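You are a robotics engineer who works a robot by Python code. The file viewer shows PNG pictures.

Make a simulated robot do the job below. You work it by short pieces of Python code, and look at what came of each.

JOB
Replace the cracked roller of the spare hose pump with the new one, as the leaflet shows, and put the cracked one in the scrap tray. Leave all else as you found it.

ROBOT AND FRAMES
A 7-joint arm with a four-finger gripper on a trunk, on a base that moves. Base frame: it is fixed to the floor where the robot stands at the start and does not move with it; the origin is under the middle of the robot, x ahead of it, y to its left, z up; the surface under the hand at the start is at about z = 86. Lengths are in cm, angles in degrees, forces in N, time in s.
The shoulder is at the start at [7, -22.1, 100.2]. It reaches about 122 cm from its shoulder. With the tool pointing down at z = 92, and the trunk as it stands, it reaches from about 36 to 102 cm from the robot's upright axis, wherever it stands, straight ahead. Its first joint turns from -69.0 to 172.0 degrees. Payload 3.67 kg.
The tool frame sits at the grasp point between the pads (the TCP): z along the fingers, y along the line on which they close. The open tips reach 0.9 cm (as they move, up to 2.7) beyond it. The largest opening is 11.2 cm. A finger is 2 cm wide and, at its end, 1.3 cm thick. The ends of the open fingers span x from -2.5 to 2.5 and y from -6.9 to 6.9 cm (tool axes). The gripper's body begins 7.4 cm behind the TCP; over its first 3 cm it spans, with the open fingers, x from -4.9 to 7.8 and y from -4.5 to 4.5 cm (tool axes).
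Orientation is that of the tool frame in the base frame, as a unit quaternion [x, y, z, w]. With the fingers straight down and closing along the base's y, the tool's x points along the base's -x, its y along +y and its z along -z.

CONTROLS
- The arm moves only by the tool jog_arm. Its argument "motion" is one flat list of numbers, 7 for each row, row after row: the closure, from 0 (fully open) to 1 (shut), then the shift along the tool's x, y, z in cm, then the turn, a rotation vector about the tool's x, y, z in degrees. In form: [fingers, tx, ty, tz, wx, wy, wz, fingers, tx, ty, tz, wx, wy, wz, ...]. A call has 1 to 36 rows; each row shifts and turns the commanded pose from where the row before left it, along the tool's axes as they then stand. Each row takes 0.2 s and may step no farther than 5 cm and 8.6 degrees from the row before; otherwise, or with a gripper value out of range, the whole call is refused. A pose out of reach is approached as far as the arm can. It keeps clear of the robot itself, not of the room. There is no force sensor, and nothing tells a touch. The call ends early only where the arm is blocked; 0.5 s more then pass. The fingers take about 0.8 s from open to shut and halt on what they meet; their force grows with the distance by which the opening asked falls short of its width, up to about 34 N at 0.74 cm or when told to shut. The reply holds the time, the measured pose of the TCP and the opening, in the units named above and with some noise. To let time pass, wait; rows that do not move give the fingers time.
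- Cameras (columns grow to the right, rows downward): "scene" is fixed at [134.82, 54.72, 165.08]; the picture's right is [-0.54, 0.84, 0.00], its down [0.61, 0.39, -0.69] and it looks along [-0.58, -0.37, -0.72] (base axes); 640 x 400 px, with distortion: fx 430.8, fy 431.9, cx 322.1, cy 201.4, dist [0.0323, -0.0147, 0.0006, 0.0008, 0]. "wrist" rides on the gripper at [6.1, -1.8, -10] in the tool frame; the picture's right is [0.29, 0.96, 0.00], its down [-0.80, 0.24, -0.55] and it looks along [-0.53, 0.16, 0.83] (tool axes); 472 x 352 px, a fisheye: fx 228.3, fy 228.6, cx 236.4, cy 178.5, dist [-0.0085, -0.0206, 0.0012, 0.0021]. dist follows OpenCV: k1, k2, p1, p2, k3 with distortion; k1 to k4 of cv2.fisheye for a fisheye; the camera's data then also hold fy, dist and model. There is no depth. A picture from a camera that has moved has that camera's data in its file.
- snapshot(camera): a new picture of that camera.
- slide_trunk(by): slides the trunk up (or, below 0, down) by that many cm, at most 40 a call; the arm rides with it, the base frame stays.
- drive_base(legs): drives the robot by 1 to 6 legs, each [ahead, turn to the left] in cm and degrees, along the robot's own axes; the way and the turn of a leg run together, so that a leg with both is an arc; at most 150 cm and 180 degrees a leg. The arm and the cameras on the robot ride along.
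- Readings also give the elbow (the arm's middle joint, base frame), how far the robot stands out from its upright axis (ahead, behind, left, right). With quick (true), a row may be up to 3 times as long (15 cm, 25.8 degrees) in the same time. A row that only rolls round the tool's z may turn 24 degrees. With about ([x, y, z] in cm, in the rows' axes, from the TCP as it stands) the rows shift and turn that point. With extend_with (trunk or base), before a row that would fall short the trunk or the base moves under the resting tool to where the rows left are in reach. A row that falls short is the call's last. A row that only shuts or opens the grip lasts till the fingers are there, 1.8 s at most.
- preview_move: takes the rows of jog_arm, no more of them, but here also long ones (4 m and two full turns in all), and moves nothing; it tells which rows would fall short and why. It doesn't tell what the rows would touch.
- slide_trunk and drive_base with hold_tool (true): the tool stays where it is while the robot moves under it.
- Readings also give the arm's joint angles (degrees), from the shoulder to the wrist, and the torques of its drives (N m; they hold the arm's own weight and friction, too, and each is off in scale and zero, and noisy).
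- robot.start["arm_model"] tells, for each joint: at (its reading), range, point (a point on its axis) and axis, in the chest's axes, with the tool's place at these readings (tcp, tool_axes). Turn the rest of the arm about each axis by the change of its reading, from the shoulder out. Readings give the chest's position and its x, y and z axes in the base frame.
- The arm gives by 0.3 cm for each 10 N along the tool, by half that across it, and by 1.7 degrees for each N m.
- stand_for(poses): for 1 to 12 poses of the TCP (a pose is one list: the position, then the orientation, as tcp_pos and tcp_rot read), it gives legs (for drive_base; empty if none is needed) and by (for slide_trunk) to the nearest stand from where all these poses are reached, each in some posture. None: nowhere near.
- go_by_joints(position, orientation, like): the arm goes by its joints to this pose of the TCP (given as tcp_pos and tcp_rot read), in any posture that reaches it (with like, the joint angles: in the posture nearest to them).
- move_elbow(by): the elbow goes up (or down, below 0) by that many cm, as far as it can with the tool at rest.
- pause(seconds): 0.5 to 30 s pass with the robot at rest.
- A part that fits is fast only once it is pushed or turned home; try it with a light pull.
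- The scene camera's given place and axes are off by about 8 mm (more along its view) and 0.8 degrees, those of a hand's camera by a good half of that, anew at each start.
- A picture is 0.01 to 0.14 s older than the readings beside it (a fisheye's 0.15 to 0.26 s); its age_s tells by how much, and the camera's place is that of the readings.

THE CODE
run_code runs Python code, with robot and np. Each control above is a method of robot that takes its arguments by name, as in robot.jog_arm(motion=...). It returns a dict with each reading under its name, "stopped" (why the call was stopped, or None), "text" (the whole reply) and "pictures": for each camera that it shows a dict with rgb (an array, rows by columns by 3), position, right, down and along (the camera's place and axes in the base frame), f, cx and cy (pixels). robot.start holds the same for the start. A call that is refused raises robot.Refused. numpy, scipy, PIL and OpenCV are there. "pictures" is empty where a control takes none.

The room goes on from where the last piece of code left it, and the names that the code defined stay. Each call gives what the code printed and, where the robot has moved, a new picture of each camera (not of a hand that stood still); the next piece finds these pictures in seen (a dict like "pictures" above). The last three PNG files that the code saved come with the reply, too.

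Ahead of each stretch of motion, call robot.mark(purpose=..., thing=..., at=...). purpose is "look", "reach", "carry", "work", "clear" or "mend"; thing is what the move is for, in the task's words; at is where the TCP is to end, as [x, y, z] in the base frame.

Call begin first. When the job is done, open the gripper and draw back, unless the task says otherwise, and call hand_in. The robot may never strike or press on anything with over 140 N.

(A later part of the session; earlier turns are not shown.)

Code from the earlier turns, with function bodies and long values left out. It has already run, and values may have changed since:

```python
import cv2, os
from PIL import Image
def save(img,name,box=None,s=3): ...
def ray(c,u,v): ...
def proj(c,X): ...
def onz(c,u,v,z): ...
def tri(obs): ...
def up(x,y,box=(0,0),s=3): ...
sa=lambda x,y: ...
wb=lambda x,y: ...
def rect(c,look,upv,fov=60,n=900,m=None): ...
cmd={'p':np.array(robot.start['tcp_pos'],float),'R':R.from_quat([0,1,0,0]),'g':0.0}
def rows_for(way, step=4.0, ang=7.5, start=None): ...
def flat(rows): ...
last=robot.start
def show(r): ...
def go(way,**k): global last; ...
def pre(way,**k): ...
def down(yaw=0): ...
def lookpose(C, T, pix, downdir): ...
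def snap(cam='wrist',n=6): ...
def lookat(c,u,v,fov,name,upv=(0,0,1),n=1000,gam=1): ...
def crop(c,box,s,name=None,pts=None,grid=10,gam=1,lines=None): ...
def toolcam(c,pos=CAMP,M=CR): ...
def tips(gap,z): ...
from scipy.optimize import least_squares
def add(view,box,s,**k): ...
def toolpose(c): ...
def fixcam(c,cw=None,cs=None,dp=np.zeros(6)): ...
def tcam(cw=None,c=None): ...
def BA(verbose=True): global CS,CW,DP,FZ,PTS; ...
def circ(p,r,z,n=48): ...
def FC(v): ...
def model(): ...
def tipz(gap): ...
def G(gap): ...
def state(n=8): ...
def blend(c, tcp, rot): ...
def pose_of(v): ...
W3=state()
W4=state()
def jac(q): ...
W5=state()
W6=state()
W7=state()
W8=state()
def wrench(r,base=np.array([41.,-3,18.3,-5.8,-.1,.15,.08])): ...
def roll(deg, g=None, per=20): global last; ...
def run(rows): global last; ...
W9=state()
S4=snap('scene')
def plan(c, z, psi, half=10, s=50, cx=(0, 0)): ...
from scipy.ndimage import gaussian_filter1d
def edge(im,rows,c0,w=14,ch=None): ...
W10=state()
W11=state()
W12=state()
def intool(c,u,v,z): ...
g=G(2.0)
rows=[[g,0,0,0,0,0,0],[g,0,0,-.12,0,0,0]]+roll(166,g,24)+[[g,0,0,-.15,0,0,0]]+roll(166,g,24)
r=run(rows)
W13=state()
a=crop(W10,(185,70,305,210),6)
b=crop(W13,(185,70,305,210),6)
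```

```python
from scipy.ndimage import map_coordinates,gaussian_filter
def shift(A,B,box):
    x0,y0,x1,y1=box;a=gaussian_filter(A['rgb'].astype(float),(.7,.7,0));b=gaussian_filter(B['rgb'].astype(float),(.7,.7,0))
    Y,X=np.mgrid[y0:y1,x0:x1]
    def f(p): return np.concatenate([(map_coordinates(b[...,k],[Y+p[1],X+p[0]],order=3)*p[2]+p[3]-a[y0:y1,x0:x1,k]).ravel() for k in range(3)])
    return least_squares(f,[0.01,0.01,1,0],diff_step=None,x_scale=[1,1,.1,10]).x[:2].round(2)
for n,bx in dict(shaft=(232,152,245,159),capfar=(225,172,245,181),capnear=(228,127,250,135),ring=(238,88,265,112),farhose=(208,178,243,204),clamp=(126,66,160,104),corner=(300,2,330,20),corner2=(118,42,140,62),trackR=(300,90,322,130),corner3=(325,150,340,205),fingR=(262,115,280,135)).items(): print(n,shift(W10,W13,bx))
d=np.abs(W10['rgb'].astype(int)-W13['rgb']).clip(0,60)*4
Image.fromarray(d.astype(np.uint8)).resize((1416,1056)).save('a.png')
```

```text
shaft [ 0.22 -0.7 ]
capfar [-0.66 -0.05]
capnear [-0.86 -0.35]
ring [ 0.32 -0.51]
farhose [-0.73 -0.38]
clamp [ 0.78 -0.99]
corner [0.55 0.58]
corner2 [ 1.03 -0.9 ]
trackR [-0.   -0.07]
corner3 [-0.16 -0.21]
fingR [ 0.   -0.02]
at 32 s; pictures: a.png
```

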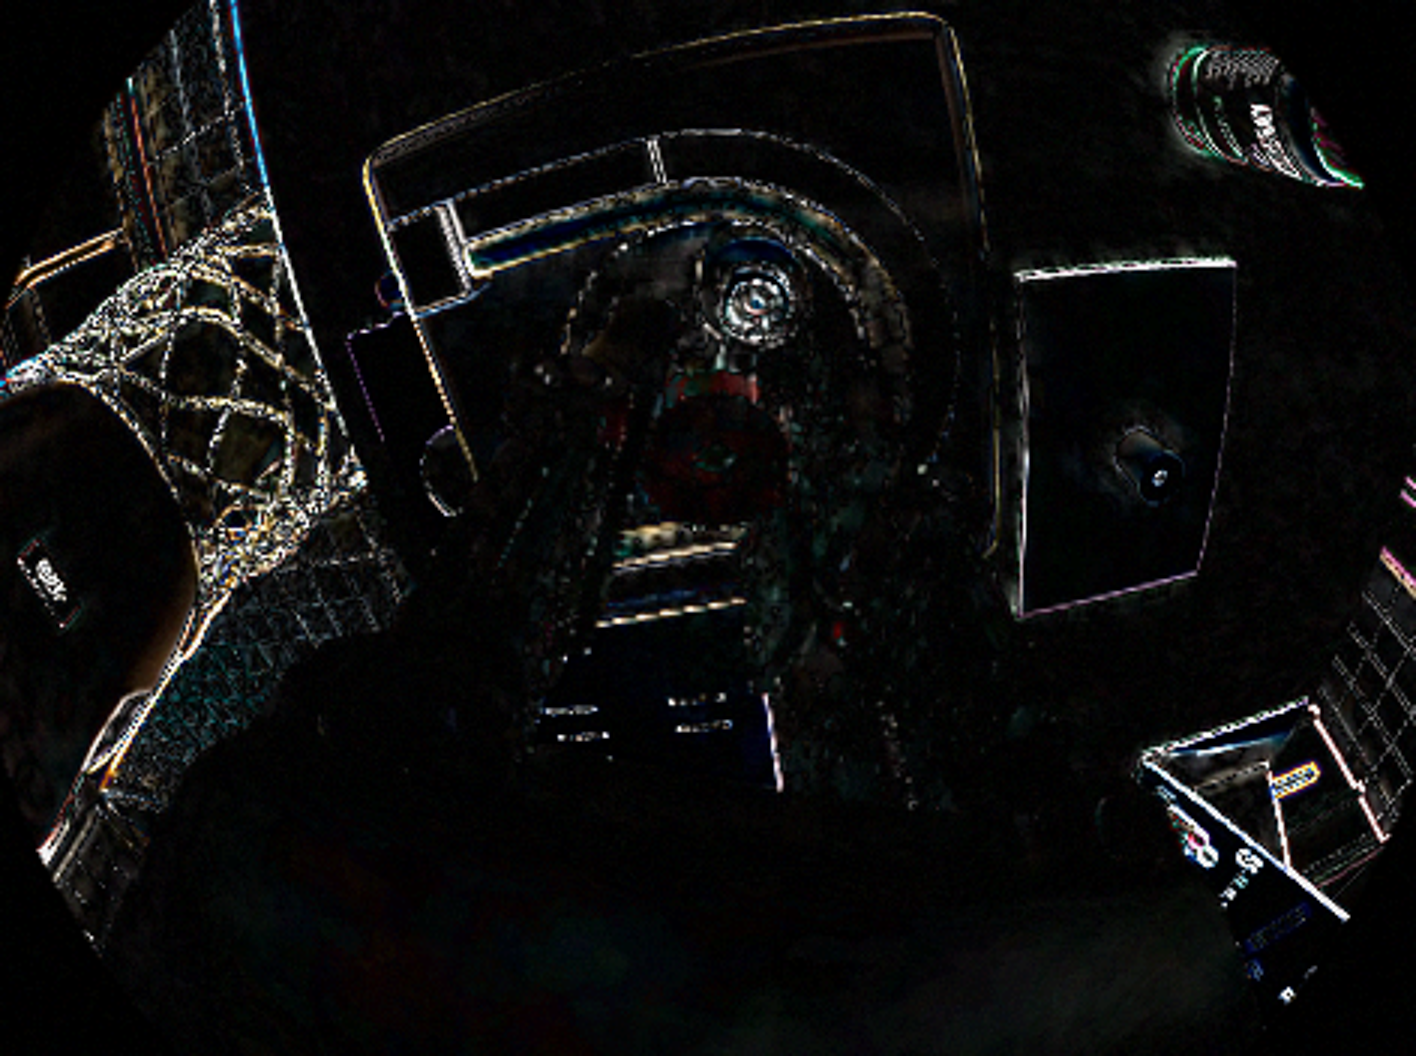

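```python
rows=[[g,0,0,-.3,0,0,0]]+roll(-45,g,15)+roll(45,g,15)
r=run(rows);print(wrench(r))
W14=state()
for n,bx in dict(shaft=(232,152,245,159),capfar=(225,172,245,181),capnear=(228,127,250,135),ring=(238,88,265,112),farhose=(208,178,243,204),clamp=(126,66,160,104),corner=(300,2,330,20),corner2=(118,42,140,62),trackR=(300,90,322,130),corner3=(325,150,340,205)).items(): print(n,shift(W13,W14,bx))
a=crop(W13,(185,70,305,210),6);b=crop(W14,(185,70,305,210),6)
Image.fromarray(np.hstack([a,b])).save('a.png')
Image.fromarray(np.hstack([crop(w,(222,138,254,170),14,gam=.6,grid=5) for w in (W10,W13,W14)])).save('c.png')
```

```text
t 33.9 stop None tcp [69.64, -1.96, 102.0] rot [0.883, 0.469, -0.003, -0.001] gap 2.74
 err [-0.02 -0.11 -0.52] [-0.06  0.36  0.25] q [107.2, 30.4, 94.9, 99.9, -72.7, -100.7, -164.2] tq [50.01, 0.28, 25.52, -5.35, -0.33, 0.67, 0.06] elb [51.42, -45.64, 114.37]
[ 0.8  1.7 13.5]
pose [ 69.59  -1.88 102.05] [0. 0. 0.] sd [0. 0. 0.] rot err [-0.31  0.13  0.2 ] gap 0 tq 0
shaft [0.17 0.34]
capfar [-0.3  -0.07]
capnear [0.32 0.12]
ring [0.45 0.17]
farhose [-0.75 -0.19]
clamp [ 0.49 -0.98]
corner [1.39 0.71]
corner2 [ 0.67 -1.11]
trackR [ 0.02 -0.44]
corner3 [-0.25 -0.28]
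at 34 s; pictures: scene, wrist, a.png, c.png
```

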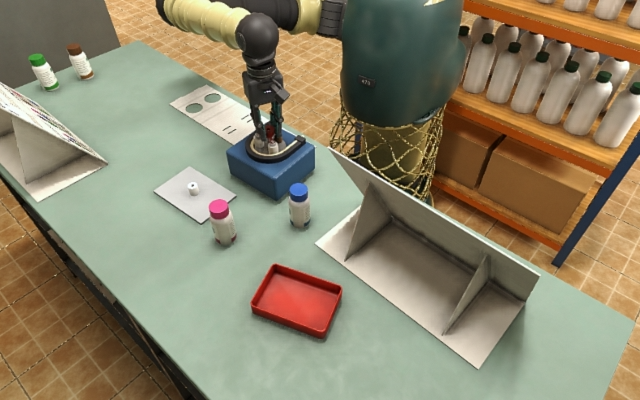

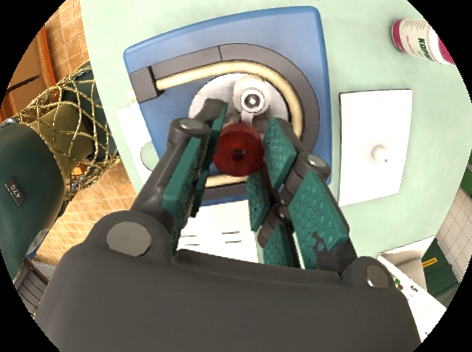

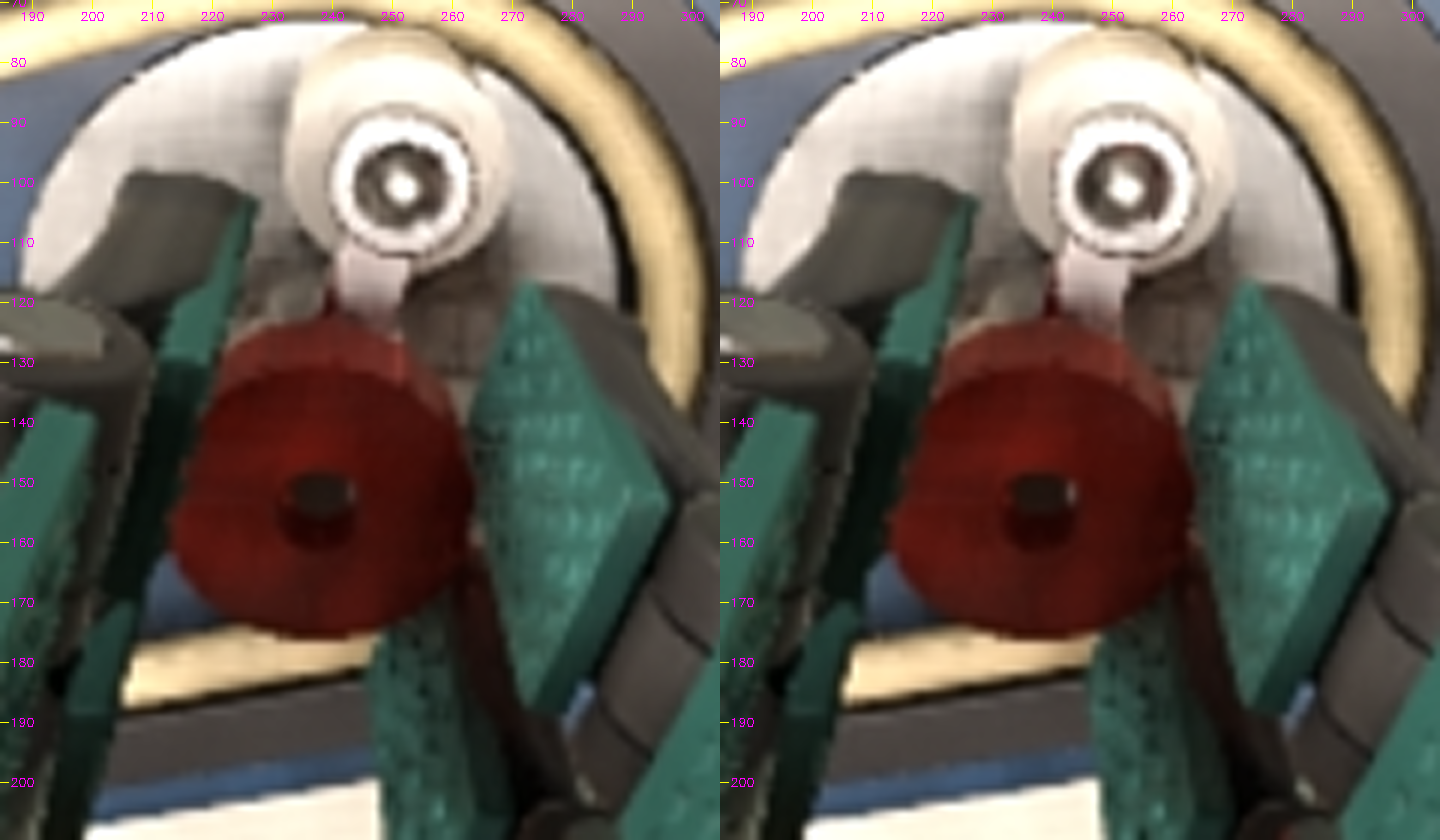

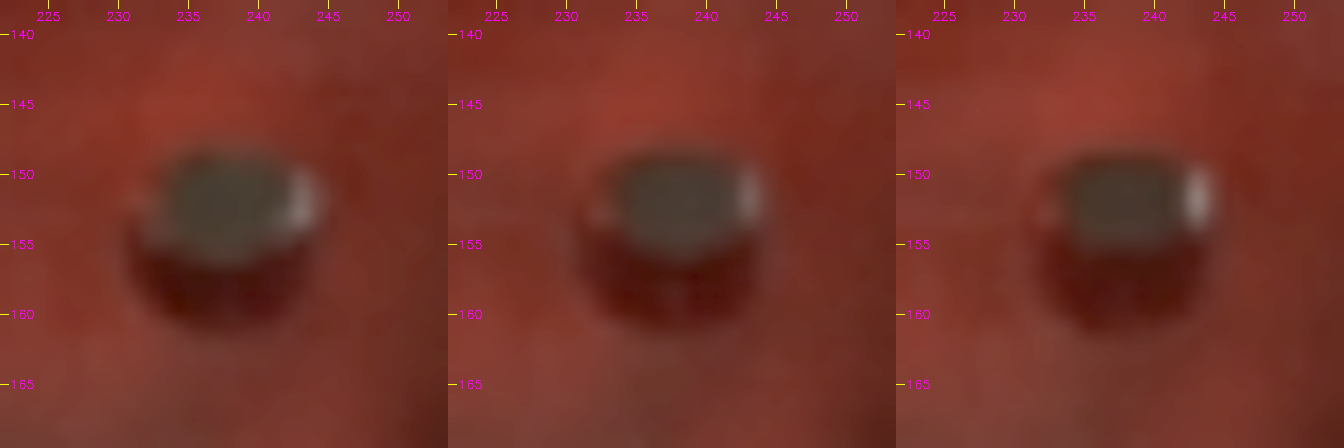

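```python
def planmask():
    m=np.zeros((1000,1000),np.uint8)
    cv2.fillPoly(m,[np.array([(640,150),(920,150),(920,870),(330,870),(420,720),(540,690),(700,640),(700,330),(640,300)]),np.array([(160,290),(330,340),(290,460),(160,440)]),np.array([(460,150),(640,150),(640,175),(460,175)]),np.array([(160,800),(200,845),(330,870),(160,870)])],255)
    return m
def scale(A,B,psi=239.6):
    a=cv2.cvtColor(plan(A,6.3,psi),cv2.COLOR_RGB2GRAY).astype(np.float32);b=cv2.cvtColor(plan(B,6.3,psi),cv2.COLOR_RGB2GRAY).astype(np.float32)
    a=cv2.GaussianBlur(a,(0,0),3);b=cv2.GaussianBlur(b,(0,0),3)
    a-=cv2.GaussianBlur(a,(0,0),12);b-=cv2.GaussianBlur(b,(0,0),12)
    _,M=cv2.findTransformECC(a,b,np.eye(2,3,dtype=np.float32),cv2.MOTION_AFFINE,(3,200,1e-7),planmask(),1)
    return 'dz x %.3f y %.3f rot %.2f'%((1-M[0,0])*16.4,(1-M[1,1])*16.4,np.degrees((M[1,0]-M[0,1])/2)),_
print(scale(W10,W13),scale(W13,W14),scale(W10,W14))
for w in (W3,W5,W6,W7,W8,W9,W10,W11,W12,W13,W14):
    im=w['rgb'].astype(float);p=(im[146:164,236:240,1]).mean(1);print(p.round(0).astype(int))
```

```text
('dz x 0.043 y 0.061 rot 0.42', 0.9872428950503572) ('dz x 0.003 y 0.003 rot 0.54', 0.9910467780364288) ('dz x 0.047 y 0.068 rot 0.95', 0.9820914012793799)
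[36 39 42 41 38 35 32 31 30 29 26 24 15 12 13 16 26 26]
[34 37 40 39 37 33 31 30 29 28 24 14 14 14 15 20 27 27]
[32 33 38 43 40 36 33 32 32 31 27 17 13 12 14 19 32 35]
[30 32 38 42 41 36 34 33 33 32 26 16 14 14 15 21 32 34]
[28 32 36 36 34 32 31 31 31 31 28 15  6  3  6  9 14 16]
[ 48  64  96 133 122 110 103 104 106 102  80  22   8   9  16  32  55  62]
[20 22 24 22 24 25 24 24 24 23 18  6  4  5  7 11 19 21]
[28 26 23 24 25 25 24 24 26 16  4  2  4  9 16 28 28 27]
[29 31 31 22 19 21 22 21 20 19 18 18 16 15 14 14 34 41]
[22 22 22 18 22 22 23 23 23 18 11  4  6  6  6 11 18 20]
[23 24 24 16 18 20 20 20 20 14  6  5  5  6  8 11 17 20]
at 34 s; pictures: none, as the robot has not moved
```

```python
def isblue(p): return p[...,2]-p[...,0]
def ufit(w,psi,z=5.6,draw=False):
    im=plan(w,z,psi).astype(float);B=gaussian_filter(isblue(im)/(im.sum(-1)/3+20),1.0);Gn=gaussian_filter((im[...,1]-im[...,2]),1.0)
    pts=[];Rn=311
    S=[((500+Rn*np.cos(a),500+Rn*np.sin(a)),(np.cos(a),np.sin(a))) for a in np.radians(np.arange(2,180,2))]
    S+=[((500+s*Rn,y),(s,0)) for s in(-1,1) for y in range(265,490,10)]
    t=np.arange(-22,22.1,.5)
    for (x,y),(nx,ny) in S:
        p=map_coordinates(B,[y+t*ny,x+t*nx],order=1);gq=map_coordinates(Gn,[y+t*ny,x+t*nx],order=1)
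        lo,hi=p[:12].mean(),p[-12:].mean()
        if abs(lo)<.12 and hi>.3 and gq.max()<8:
            gr=np.gradient(gaussian_filter1d(p,2));i=gr.argmax();ww=np.clip(gr-.3*gr[i],0,None)*(np.abs(t-t[i])<8);e=(ww*t).sum()/ww.sum()
            pts.append((x+e*nx,y+e*ny))
    pts=np.array(pts)
    def f(p):
        d=pts-p[:2];c,s=np.cos(p[2]),np.sin(p[2]);x=c*d[:,0]+s*d[:,1];y=-s*d[:,0]+c*d[:,1]
        return np.where(y>0,np.hypot(x,y),np.abs(x))-p[3]
    s=least_squares(f,[500,500,0,311],loss='soft_l1',f_scale=.7)
    return s.x,len(pts),np.median(np.abs(s.fun))
for n,w,psi,turn in(('W3',W3,-.2,0),('W4',W4,-.2,0),('W5',W5,-.2,0),('W6',W6,8.8,9),('W7',W7,8.8,9),('W8',W8,48.3,48),('W9',W9,167.6,168),('W10',W10,239.6,240),('W13',W13,240,572),('W14',W14,240.5,572)):
    x,k,e=ufit(w,psi);print(n,turn,x.round(2),k,round(e,2),'dz',round((313-x[3])/313*15.75,3))
```

```text
W3 0 [4.9948e+02 4.9670e+02 2.0000e-02 3.0934e+02] 34 0.39 dz 0.184
W4 0 [4.9926e+02 4.9441e+02 2.0000e-02 3.0926e+02] 43 0.3 dz 0.188
W5 0 [4.9886e+02 4.9340e+02 2.0000e-02 3.0925e+02] 41 0.24 dz 0.188
W6 9 [4.9702e+02 4.9007e+02 3.0000e-02 3.0882e+02] 42 0.41 dz 0.21
W7 9 [4.9759e+02 4.9182e+02 2.0000e-02 3.0902e+02] 38 0.32 dz 0.2
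W8 48 [495.96 496.85  -0.6  308.87] 33 0.28 dz 0.208
W9 168 [498.69 502.55  -0.   308.05] 22 0.28 dz 0.249
W10 240 [502.84 498.42  -0.51 310.34] 23 0.13 dz 0.134
W13 572 [504.01 501.22   0.86 307.4 ] 23 0.2 dz 0.282
W14 572 [504.3  502.74  -5.78 306.57] 23 0.28 dz 0.323
at 34 s; pictures: none, as the robot has not moved
```

```python
go_=G(4.0)
print(cmd['p'])
def stroke(dz0,dz1,deg=332):
    rows=[[go_,0,0,dz0,0,0,0],[go_,0,0,0,0,0,0]]+roll(-deg,go_,24)
    r=run(rows);a=state(4)
    rows=[[g,0,0,0,0,0,0]]+roll(deg/2,g,24)+[[g,0,0,-dz1,0,0,0]]+roll(deg/2,g,24)
    r=run(rows);print(wrench(r));return a,state()
W15,W16=stroke(.55,.3)
print(scale(W13,W16),scale(W10,W16))
for w in (W10,W13,W14,W16):
    im=w['rgb'].astype(float);print((im[146:164,236:240,1]).mean(1).round(0).astype(int),(im[172:181,232:240,1]).mean(1).round(0).astype(int))
Image.fromarray(np.hstack([crop(W12,(185,70,305,210),6),crop(W15,(185,70,305,210),6)])).save('a.png')
Image.fromarray(np.hstack([crop(W13,(185,70,305,210),6),crop(W16,(185,70,305,210),6)])).save('b.png')
Image.fromarray(np.hstack([crop(w,(222,138,254,170),14,gam=.6,grid=5) for w in (W10,W14,W16)])).save('c.png')
```

```text
[ 69.66  -1.85 102.52]
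t 37.5 stop None tcp [69.62, -1.96, 101.96] rot [0.746, 0.666, -0.001, 0.002] gap 4.04
 err [-0.04 -0.11 -0.01] [-0.25 -0.07 -0.19] q [141.7, 19.8, 48.4, 100.0, -43.0, -70.4, 149.5] tq [35.91, 1.02, 13.36, -8.46, -0.34, 0.01, 0.05] elb [39.74, -37.3, 137.71]
pose [ 69.59  -1.9  102.07] [0. 0. 0.] sd [0. 0. 0.] rot err [-0.31 -0.1  -0.11] gap 0 tq 0
t 41.4 stop None tcp [69.62, -1.94, 102.14] rot [0.884, 0.467, -0.001, 0.001] gap 2.77
 err [-0.04 -0.09 -0.13] [-0.15  0.05 -0.01] q [107.0, 30.4, 95.3, 99.9, -72.9, -100.9, -163.9] tq [45.3, -1.59, 21.95, -3.68, -0.33, 0.49, 0.09] elb [51.28, -45.42, 114.23]
[0.1 1.3 5.8]
pose [ 69.55  -1.85 102.13] [0. 0. 0.] sd [0. 0. 0.] rot err [-0.31  0.    0.02] gap 0 tq 0
('dz x 0.044 y 0.009 rot -0.90', 0.9831496266026433) ('dz x 0.094 y 0.085 rot -0.54', 0.9743113708653152)
[20 22 24 22 24 25 24 24 24 23 18  6  4  5  7 11 19 21] [ 20  18  16  26  72 169 190 192 193]
[22 22 22 18 22 22 23 23 23 18 11  4  6  6  6 11 18 20] [ 20  19  17  21  67 176 195 193 189]
[23 24 24 16 18 20 20 20 20 14  6  5  5  6  8 11 17 20] [ 21  20  18  23  72 185 201 198 191]
[22 23 22 11 13 15 16 16 18 16 10  8 10 11 12 12 18 22] [ 23  21  20  17  51 150 197 212 202]
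at 41 s; pictures: scene, wrist, a.png, b.png, c.png
```

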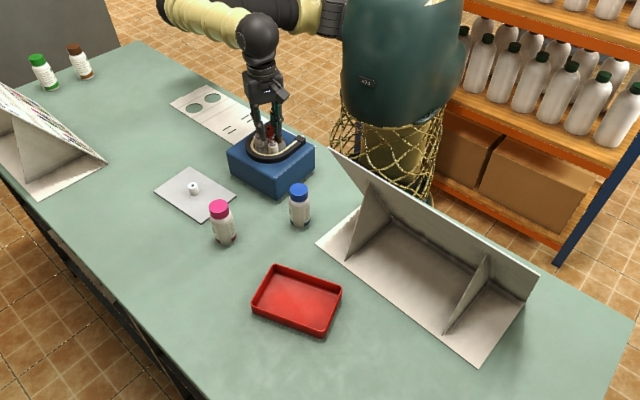

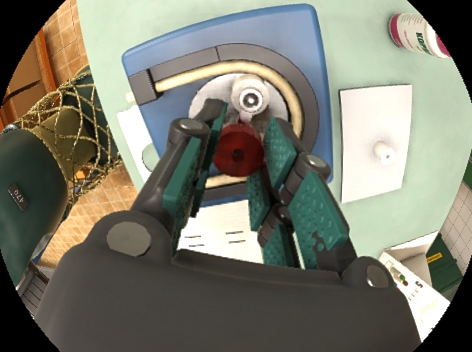

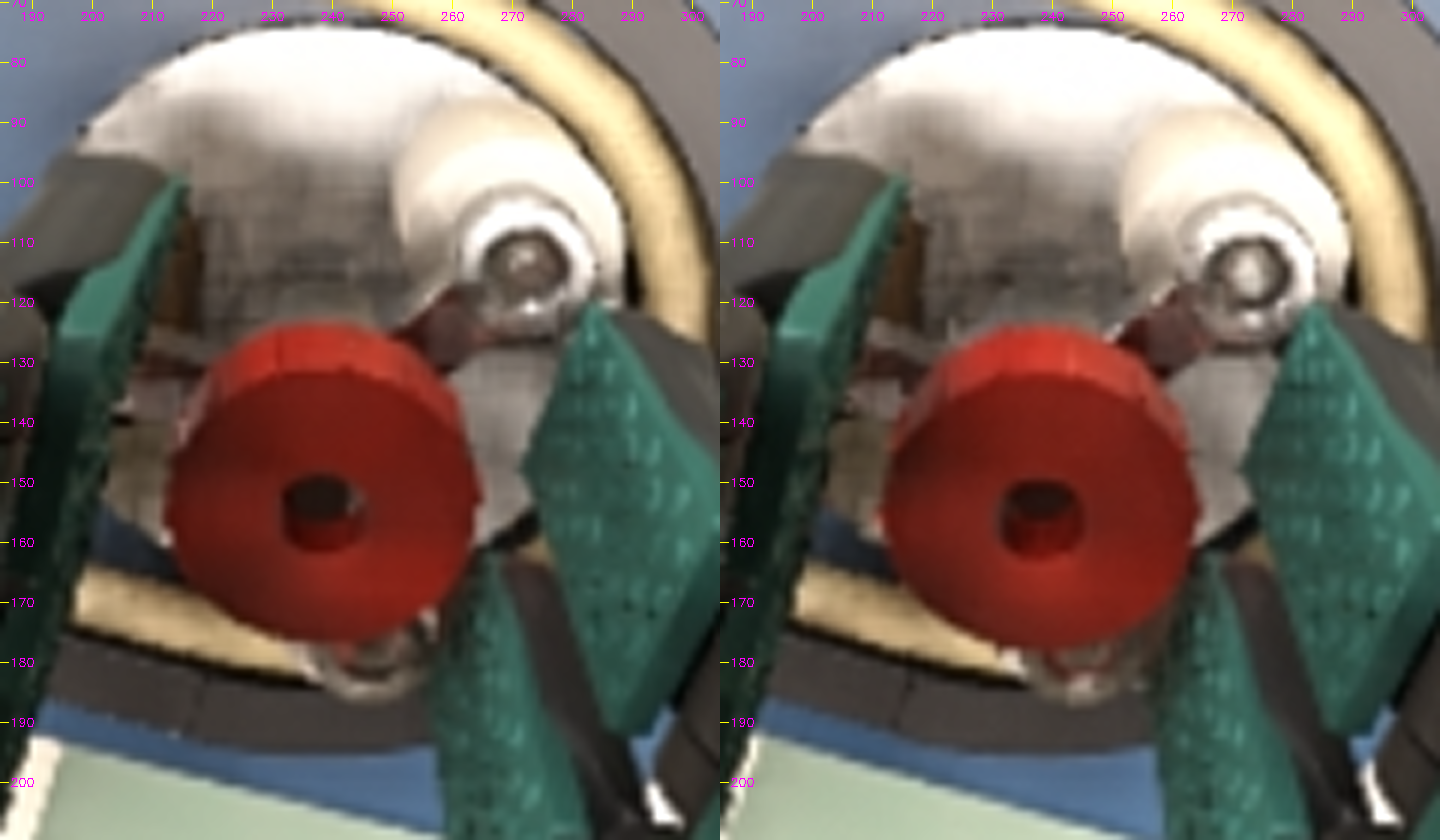

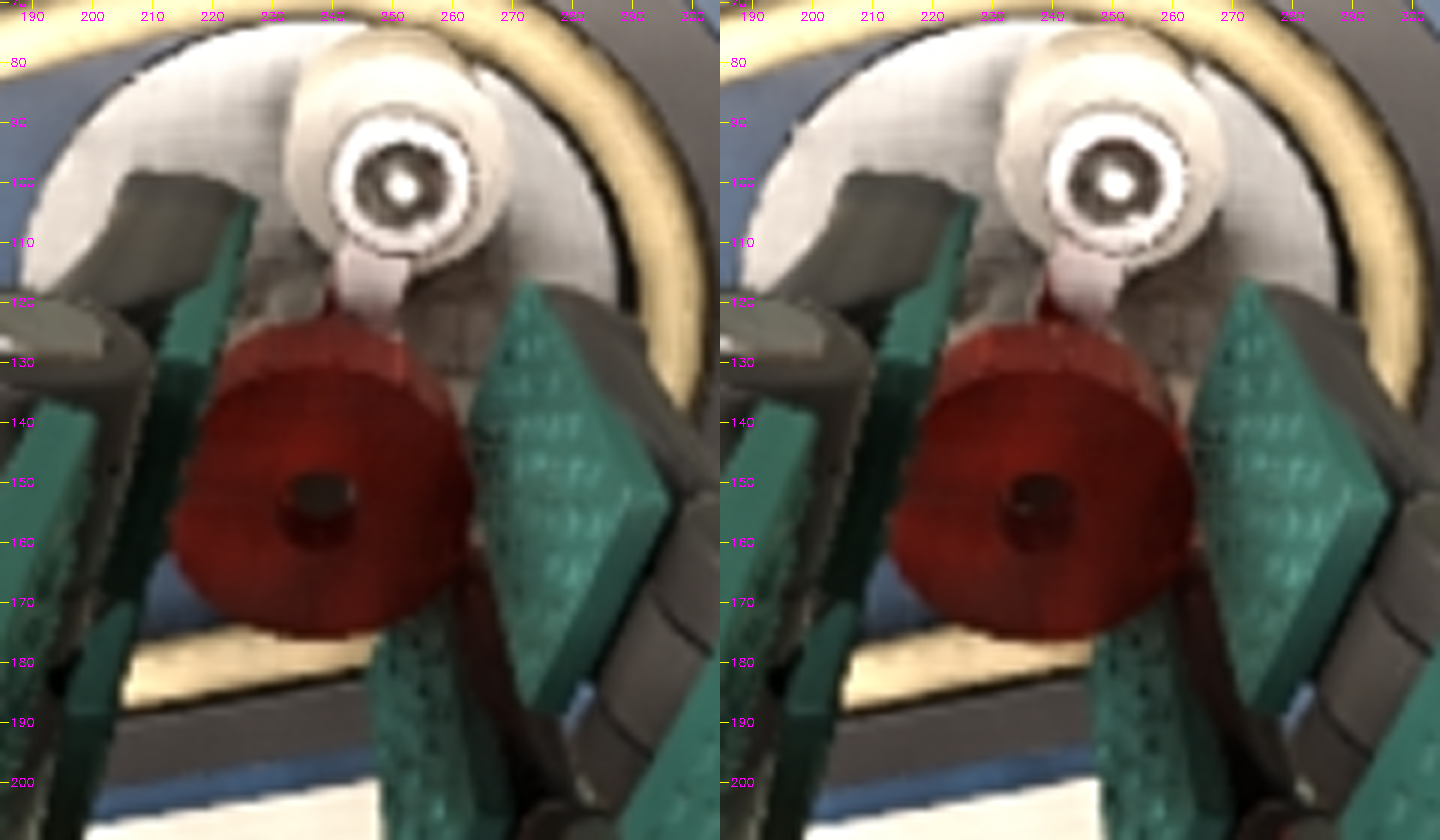

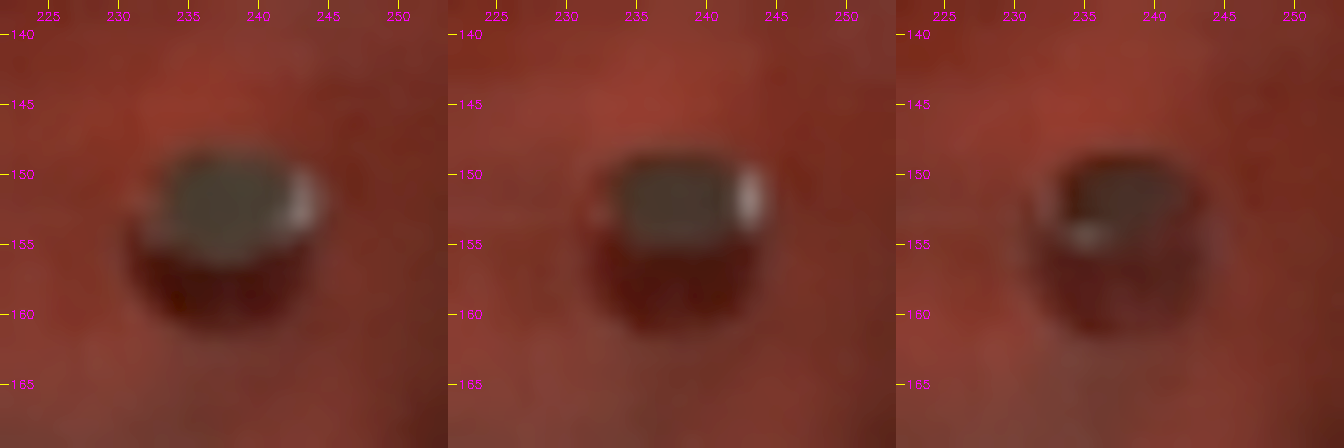

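```python
def scale2(A,B,psi=239.6):
    a=cv2.cvtColor(plan(A,6.3,psi),cv2.COLOR_RGB2GRAY).astype(np.float32);b=cv2.cvtColor(plan(B,6.3,psi),cv2.COLOR_RGB2GRAY).astype(np.float32)
    a=cv2.GaussianBlur(a,(0,0),3);b=cv2.GaussianBlur(b,(0,0),3)
    a-=cv2.GaussianBlur(a,(0,0),12);b-=cv2.GaussianBlur(b,(0,0),12)
    cc,M=cv2.findTransformECC(a,b,np.eye(2,3,dtype=np.float32),cv2.MOTION_AFFINE,(3,200,1e-7),planmask(),1)
    return (1-(M[0,0]+M[1,1])/2)*16.4,np.degrees((M[1,0]-M[0,1])/2),cc
TURN=904;HIST=[(240,W10),(572,W13),(904,W16)];zg=101.97
for k in range(2):
    zg+=0.09 if k else 0.13
    a,b=stroke(cmd['p'][2]-zg,.4);TURN+=332
    dz,rot,cc=scale2(HIST[-1][1],b);HIST.append((TURN,b))
    print('TURN',TURN,'dz',round(dz,3),'rot',round(rot,2),round(cc,3),'total',np.round(scale2(W10,b),3),'cap edge',(b['rgb'][172:181,232:240,1]).mean(1).round(0))
    if dz>.2 or cc<.9 or last['stopped']: break
Image.fromarray(np.hstack([crop(W16,(185,70,305,210),6),crop(b,(185,70,305,210),6)])).save('b.png')
Image.fromarray(np.hstack([crop(w[1],(222,138,254,170),14,gam=.6,grid=5) for w in HIST[-3:]])).save('c.png')
```

```text
t 45.1 stop None tcp [69.61, -1.94, 102.1] rot [0.746, 0.666, -0.001, -0.001] gap 3.99
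 err [-0.05 -0.09  0.  ] [ 0.01  0.16 -0.19] q [140.9, 20.4, 49.7, 99.8, -43.8, -71.3, 150.2] tq [36.86, -1.13, 14.24, -9.03, -0.16, 0.1, -0.02] elb [40.13, -37.3, 137.33]
pose [ 69.6   -1.98 102.18] [0. 0. 0.] sd [0. 0. 0.] rot err [-0.2   0.02 -0.19] gap 0 tq 0
t 49.1 stop None tcp [69.67, -1.87, 102.34] rot [0.884, 0.468, 0.0, 0.0] gap 2.78
 err [ 0.01 -0.02 -0.16] [-0.   -0.    0.09] q [107.1, 30.4, 95.4, 99.7, -72.7, -101.0, -164.1] tq [46.05, 1.87, 22.26, -3.63, -0.24, -1.32, 0.08] elb [51.33, -45.38, 114.33]
[-2.9 -6.2  7.6]
pose [ 69.58  -1.78 102.27] [0. 0. 0.] sd [0. 0. 0.] rot err [-0.06  0.05  0.08] gap 0 tq 0
TURN 1236 dz 0.139 rot -0.86 0.979 total [ 0.251 -1.488  0.954] cap edge [ 23.  22.  22.  20.  23.  63. 171. 228. 215.]
t 52.7 stop None tcp [69.67, -1.92, 102.21] rot [0.746, 0.666, 0.0, -0.003] gap 4.01
 err [ 0.01 -0.07  0.02] [ 0.26  0.23 -0.19] q [140.2, 21.1, 50.7, 99.8, -44.6, -71.9, 150.7] tq [36.79, -0.65, 14.33, -8.57, -0.29, 0.09, 0.09] elb [40.46, -38.34, 136.88]
pose [ 69.57  -1.91 102.21] [0. 0. 0.] sd [0. 0. 0.] rot err [-0.01 -0.02 -0.04] gap 0 tq 0
t 56.8 stop None tcp [69.47, -1.93, 102.56] rot [0.884, 0.468, 0.001, 0.001] gap 2.74
 err [-0.19 -0.08 -0.03] [-0.05 -0.15  0.09] q [107.1, 30.4, 95.7, 99.7, -72.9, -101.4, -164.2] tq [41.78, -1.45, 19.4, -2.88, -0.22, 0.19, 0.29] elb [51.55, -45.24, 113.88]
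[-0.7  0.2  0.5]
pose [ 69.63  -1.94 102.57] [0. 0. 0.] sd [0. 0. 0.] rot err [-0.17 -0.22  0.27] gap 0 tq 0
TURN 1568 dz 0.236 rot 3.23 0.926 total [0.503 1.452 0.923] cap edge [ 22.  23.  22.  21.  35.  84. 120.  96.  34.]
at 57 s; pictures: scene, wrist, b.png, c.png
```

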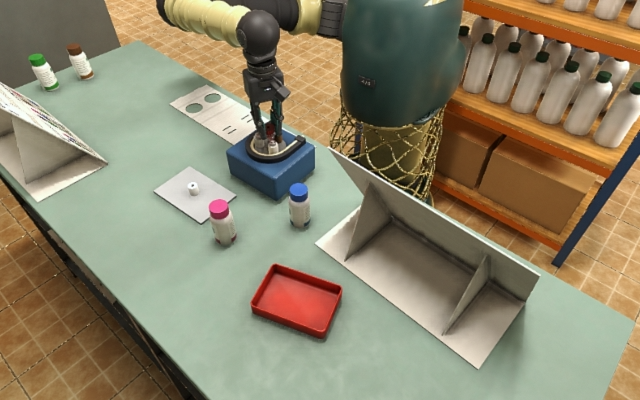

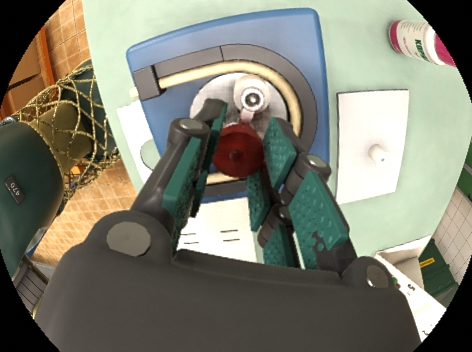

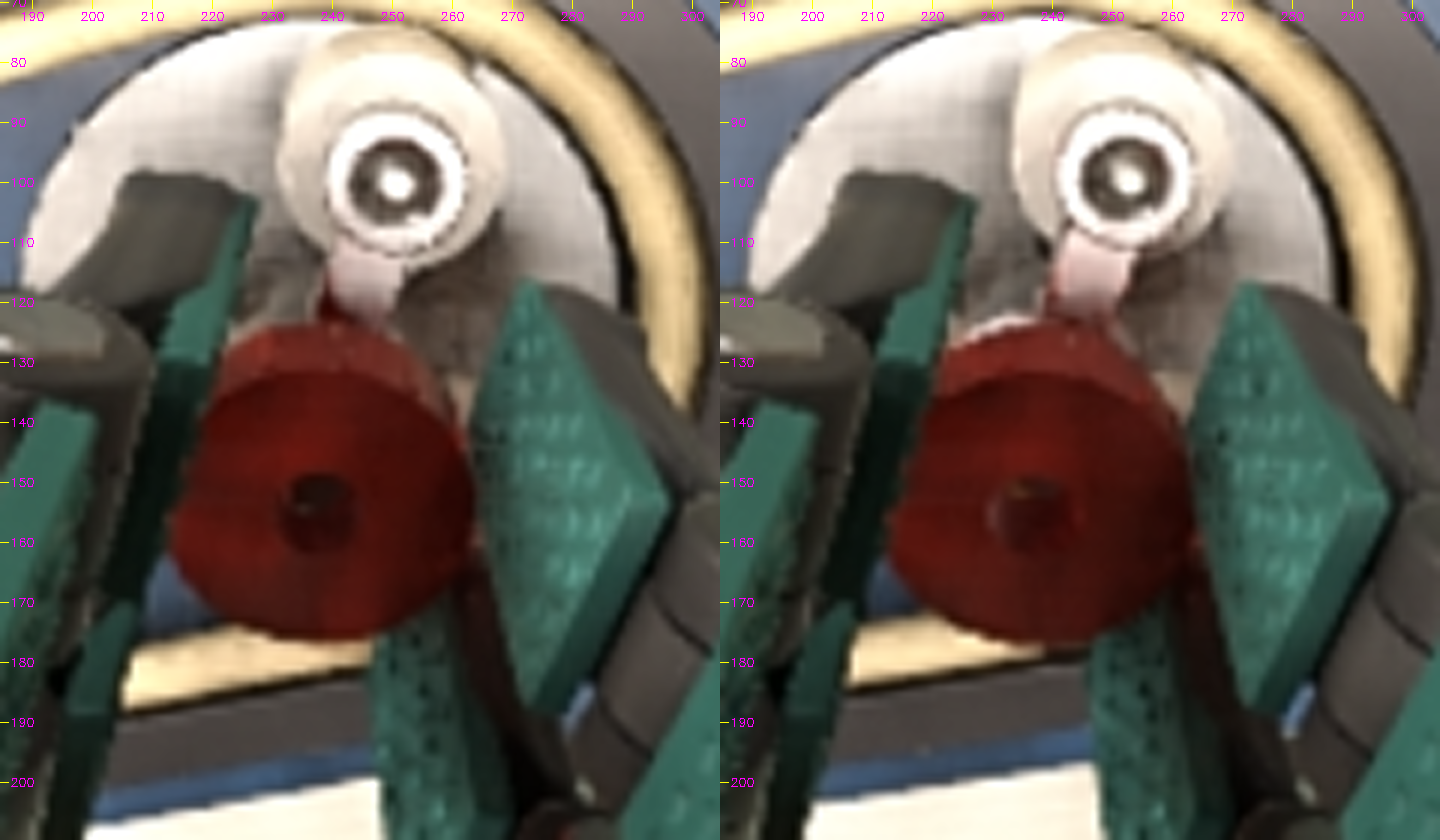

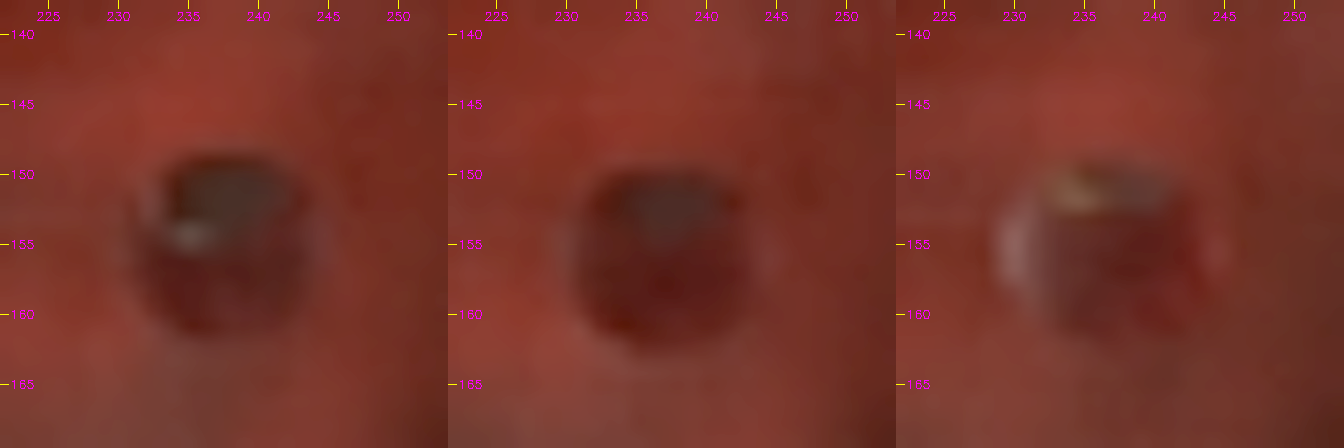

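```python
W17=b
r=run([[g,0,0,-.25,0,0,0]]*2);print(wrench(r))
W18=state();print(scale2(W17,W18))
Image.fromarray(np.hstack([crop(W17,(185,70,305,210),6),crop(W18,(185,70,305,210),6)])).save('b.png')
S5=snap('scene')
Image.fromarray(np.hstack([crop(S4,(220,105,325,210),7),crop(S5,(220,105,325,210),7)])).save('a.png')
```

```text
t 57.5 stop None tcp [69.55, -1.94, 103.15] rot [0.884, 0.468, 0.001, 0.001] gap 2.74
 err [-0.11 -0.09  0.06] [-0.05 -0.15  0.09] q [106.6, 30.3, 96.7, 99.5, -73.1, -102.0, -163.9] tq [42.61, -1.25, 19.04, -3.0, -0.24, 0.08, 0.09] elb [51.53, -45.08, 114.24]
[-0.8 -0.4  0.8]
pose [ 69.54  -2.1  102.96] [0. 0. 0.] sd [0. 0. 0.] rot err [-0.11 -0.18  0.22] gap 0 tq 0
(np.float32(0.3767797), np.float32(0.30461463), 0.9416382042903159)
at 58 s; pictures: scene, wrist, b.png, a.png
```

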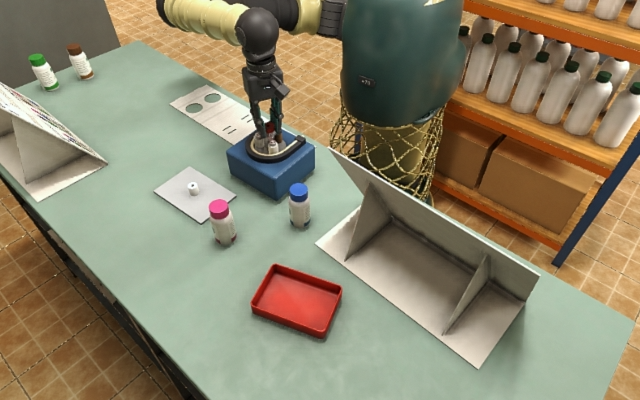

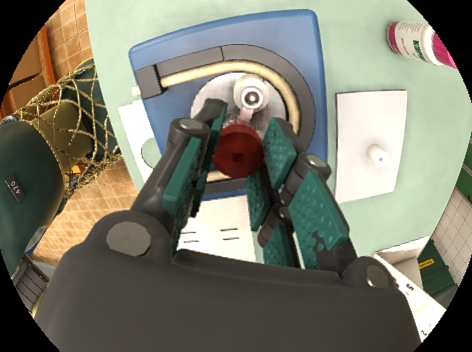

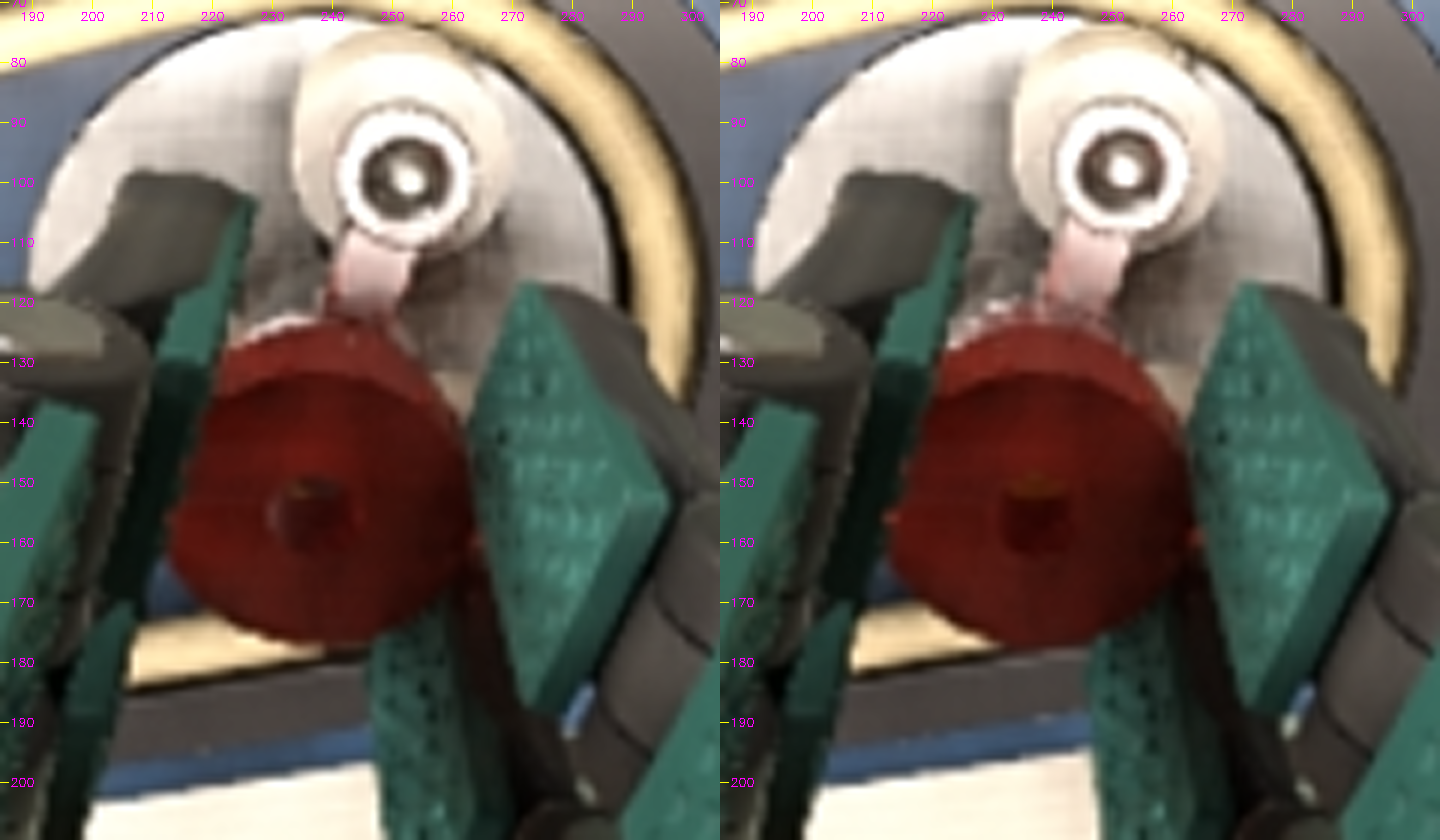

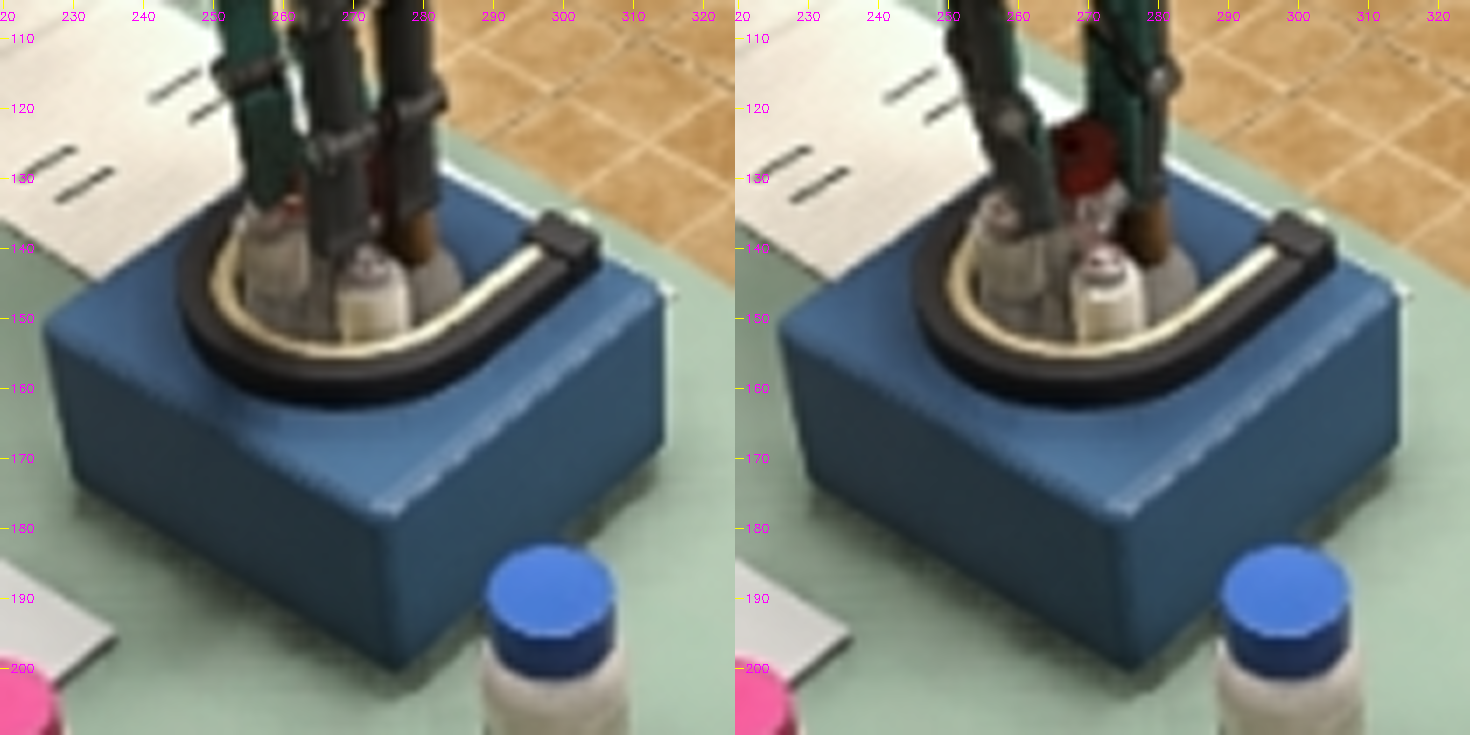

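```python
def smooth(pts,R0,R1,n,rot=(0,1),rad=None,speeds=None):
    # rounded polyline sampled in n rows, eased at both ends; turn spread over the part rot of the rows
    pts=[np.array(p,float) for p in pts];Q=[pts[0]]
    for i in range(1,len(pts)-1):
        a,b,c=pts[i-1],pts[i],pts[i+1];d=min(rad or 4,np.linalg.norm(a-b)*.5,np.linalg.norm(c-b)*.5)
        A=b+(a-b)/np.linalg.norm(a-b)*d;C=b+(c-b)/np.linalg.norm(c-b)*d
        Q+=[(1-t)**2*A+2*t*(1-t)*b+t*t*C for t in np.linspace(0,1,12)]
    Q=np.array(Q+[pts[-1]]);s=np.r_[0,np.cumsum(np.linalg.norm(np.diff(Q,axis=0),axis=1)+1e-9)]
    u=np.arange(1,n+1)/n;e=.35*u+.65*(3*u*u-2*u**3)
    P_=np.stack([np.interp(e*s[-1],s,Q[:,k]) for k in range(3)],1)
    f=np.clip((u-rot[0])/(rot[1]-rot[0]),0,1)
    return P_,f
def path(pts,yaw1,n,g=None,rot=(0,1),rad=None,gat=0):
    y0=cur_yaw();P_,f=smooth([cmd['p']]+list(pts),None,None,n,rot,rad)
    return [(p,down(y0+(yaw1-y0)*k),(g if i>=gat else None),5) for i,(p,k) in enumerate(zip(P_,f))]
YC=[235.7]
def cur_yaw():
    y=np.degrees((cmd['R']*down(0).inv()).as_rotvec()[2]);y+=360*np.round((YC[0]-y)/360);return y
def gop(pts,yaw1,n,**k):
    w=path(pts,yaw1,n,**k);rows,_=rows_for(w,ang=8.59)
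    a=np.array(rows);print('rows',len(rows),'max step',np.linalg.norm(a[:,1:4],axis=1).max().round(2),np.linalg.norm(a[:,4:],axis=1).max().round(1))
    t=robot.preview_move(motion=flat(rows))['text']
    assert 'every row is in reach' in t,t
    r=go(w,ang=8.59);YC[0]=yaw1;return r
print(cur_yaw(),cmd['p'])
CAPM=np.array([83.5,-19.8])
robot.mark(purpose='carry',thing='red cap',at=[*CAPM,89.25])
r=gop([[69.66,-1.85,106.5],[*CAPM,104],[*CAPM,89.3]],116,19,rot=(.1,.86),rad=5);print(wrench(r))
W19=state()
crop(W19,(150,60,340,230),5,'a.png')
S6=snap('scene');crop(S6,(140,120,330,230),6,'b.png');
```

```text
235.69999999999993 [ 69.66  -1.85 103.09]
rows 19 max step 2.68 8.3
t 61.6 stop None tcp [83.22, -19.94, 89.75] rot [0.849, -0.528, 0.0, -0.002] gap 2.74
 err [-0.28 -0.14  0.45] [ 0.19 -0.12  0.24] q [107.9, 39.3, 76.3, 87.7, -76.2, -88.2, -69.6] tq [38.98, -5.57, 14.93, -1.5, -0.04, 0.15, 0.12] elb [47.87, -52.22, 112.43]
[-1.4  1.5 -5.8]
pose [ 83.26 -19.69  89.9 ] [0. 0. 0.] sd [0. 0. 0.] rot err [0.25 0.08 0.21] gap 0 tq 0
at 62 s; pictures: scene, wrist, a.png, b.png
```

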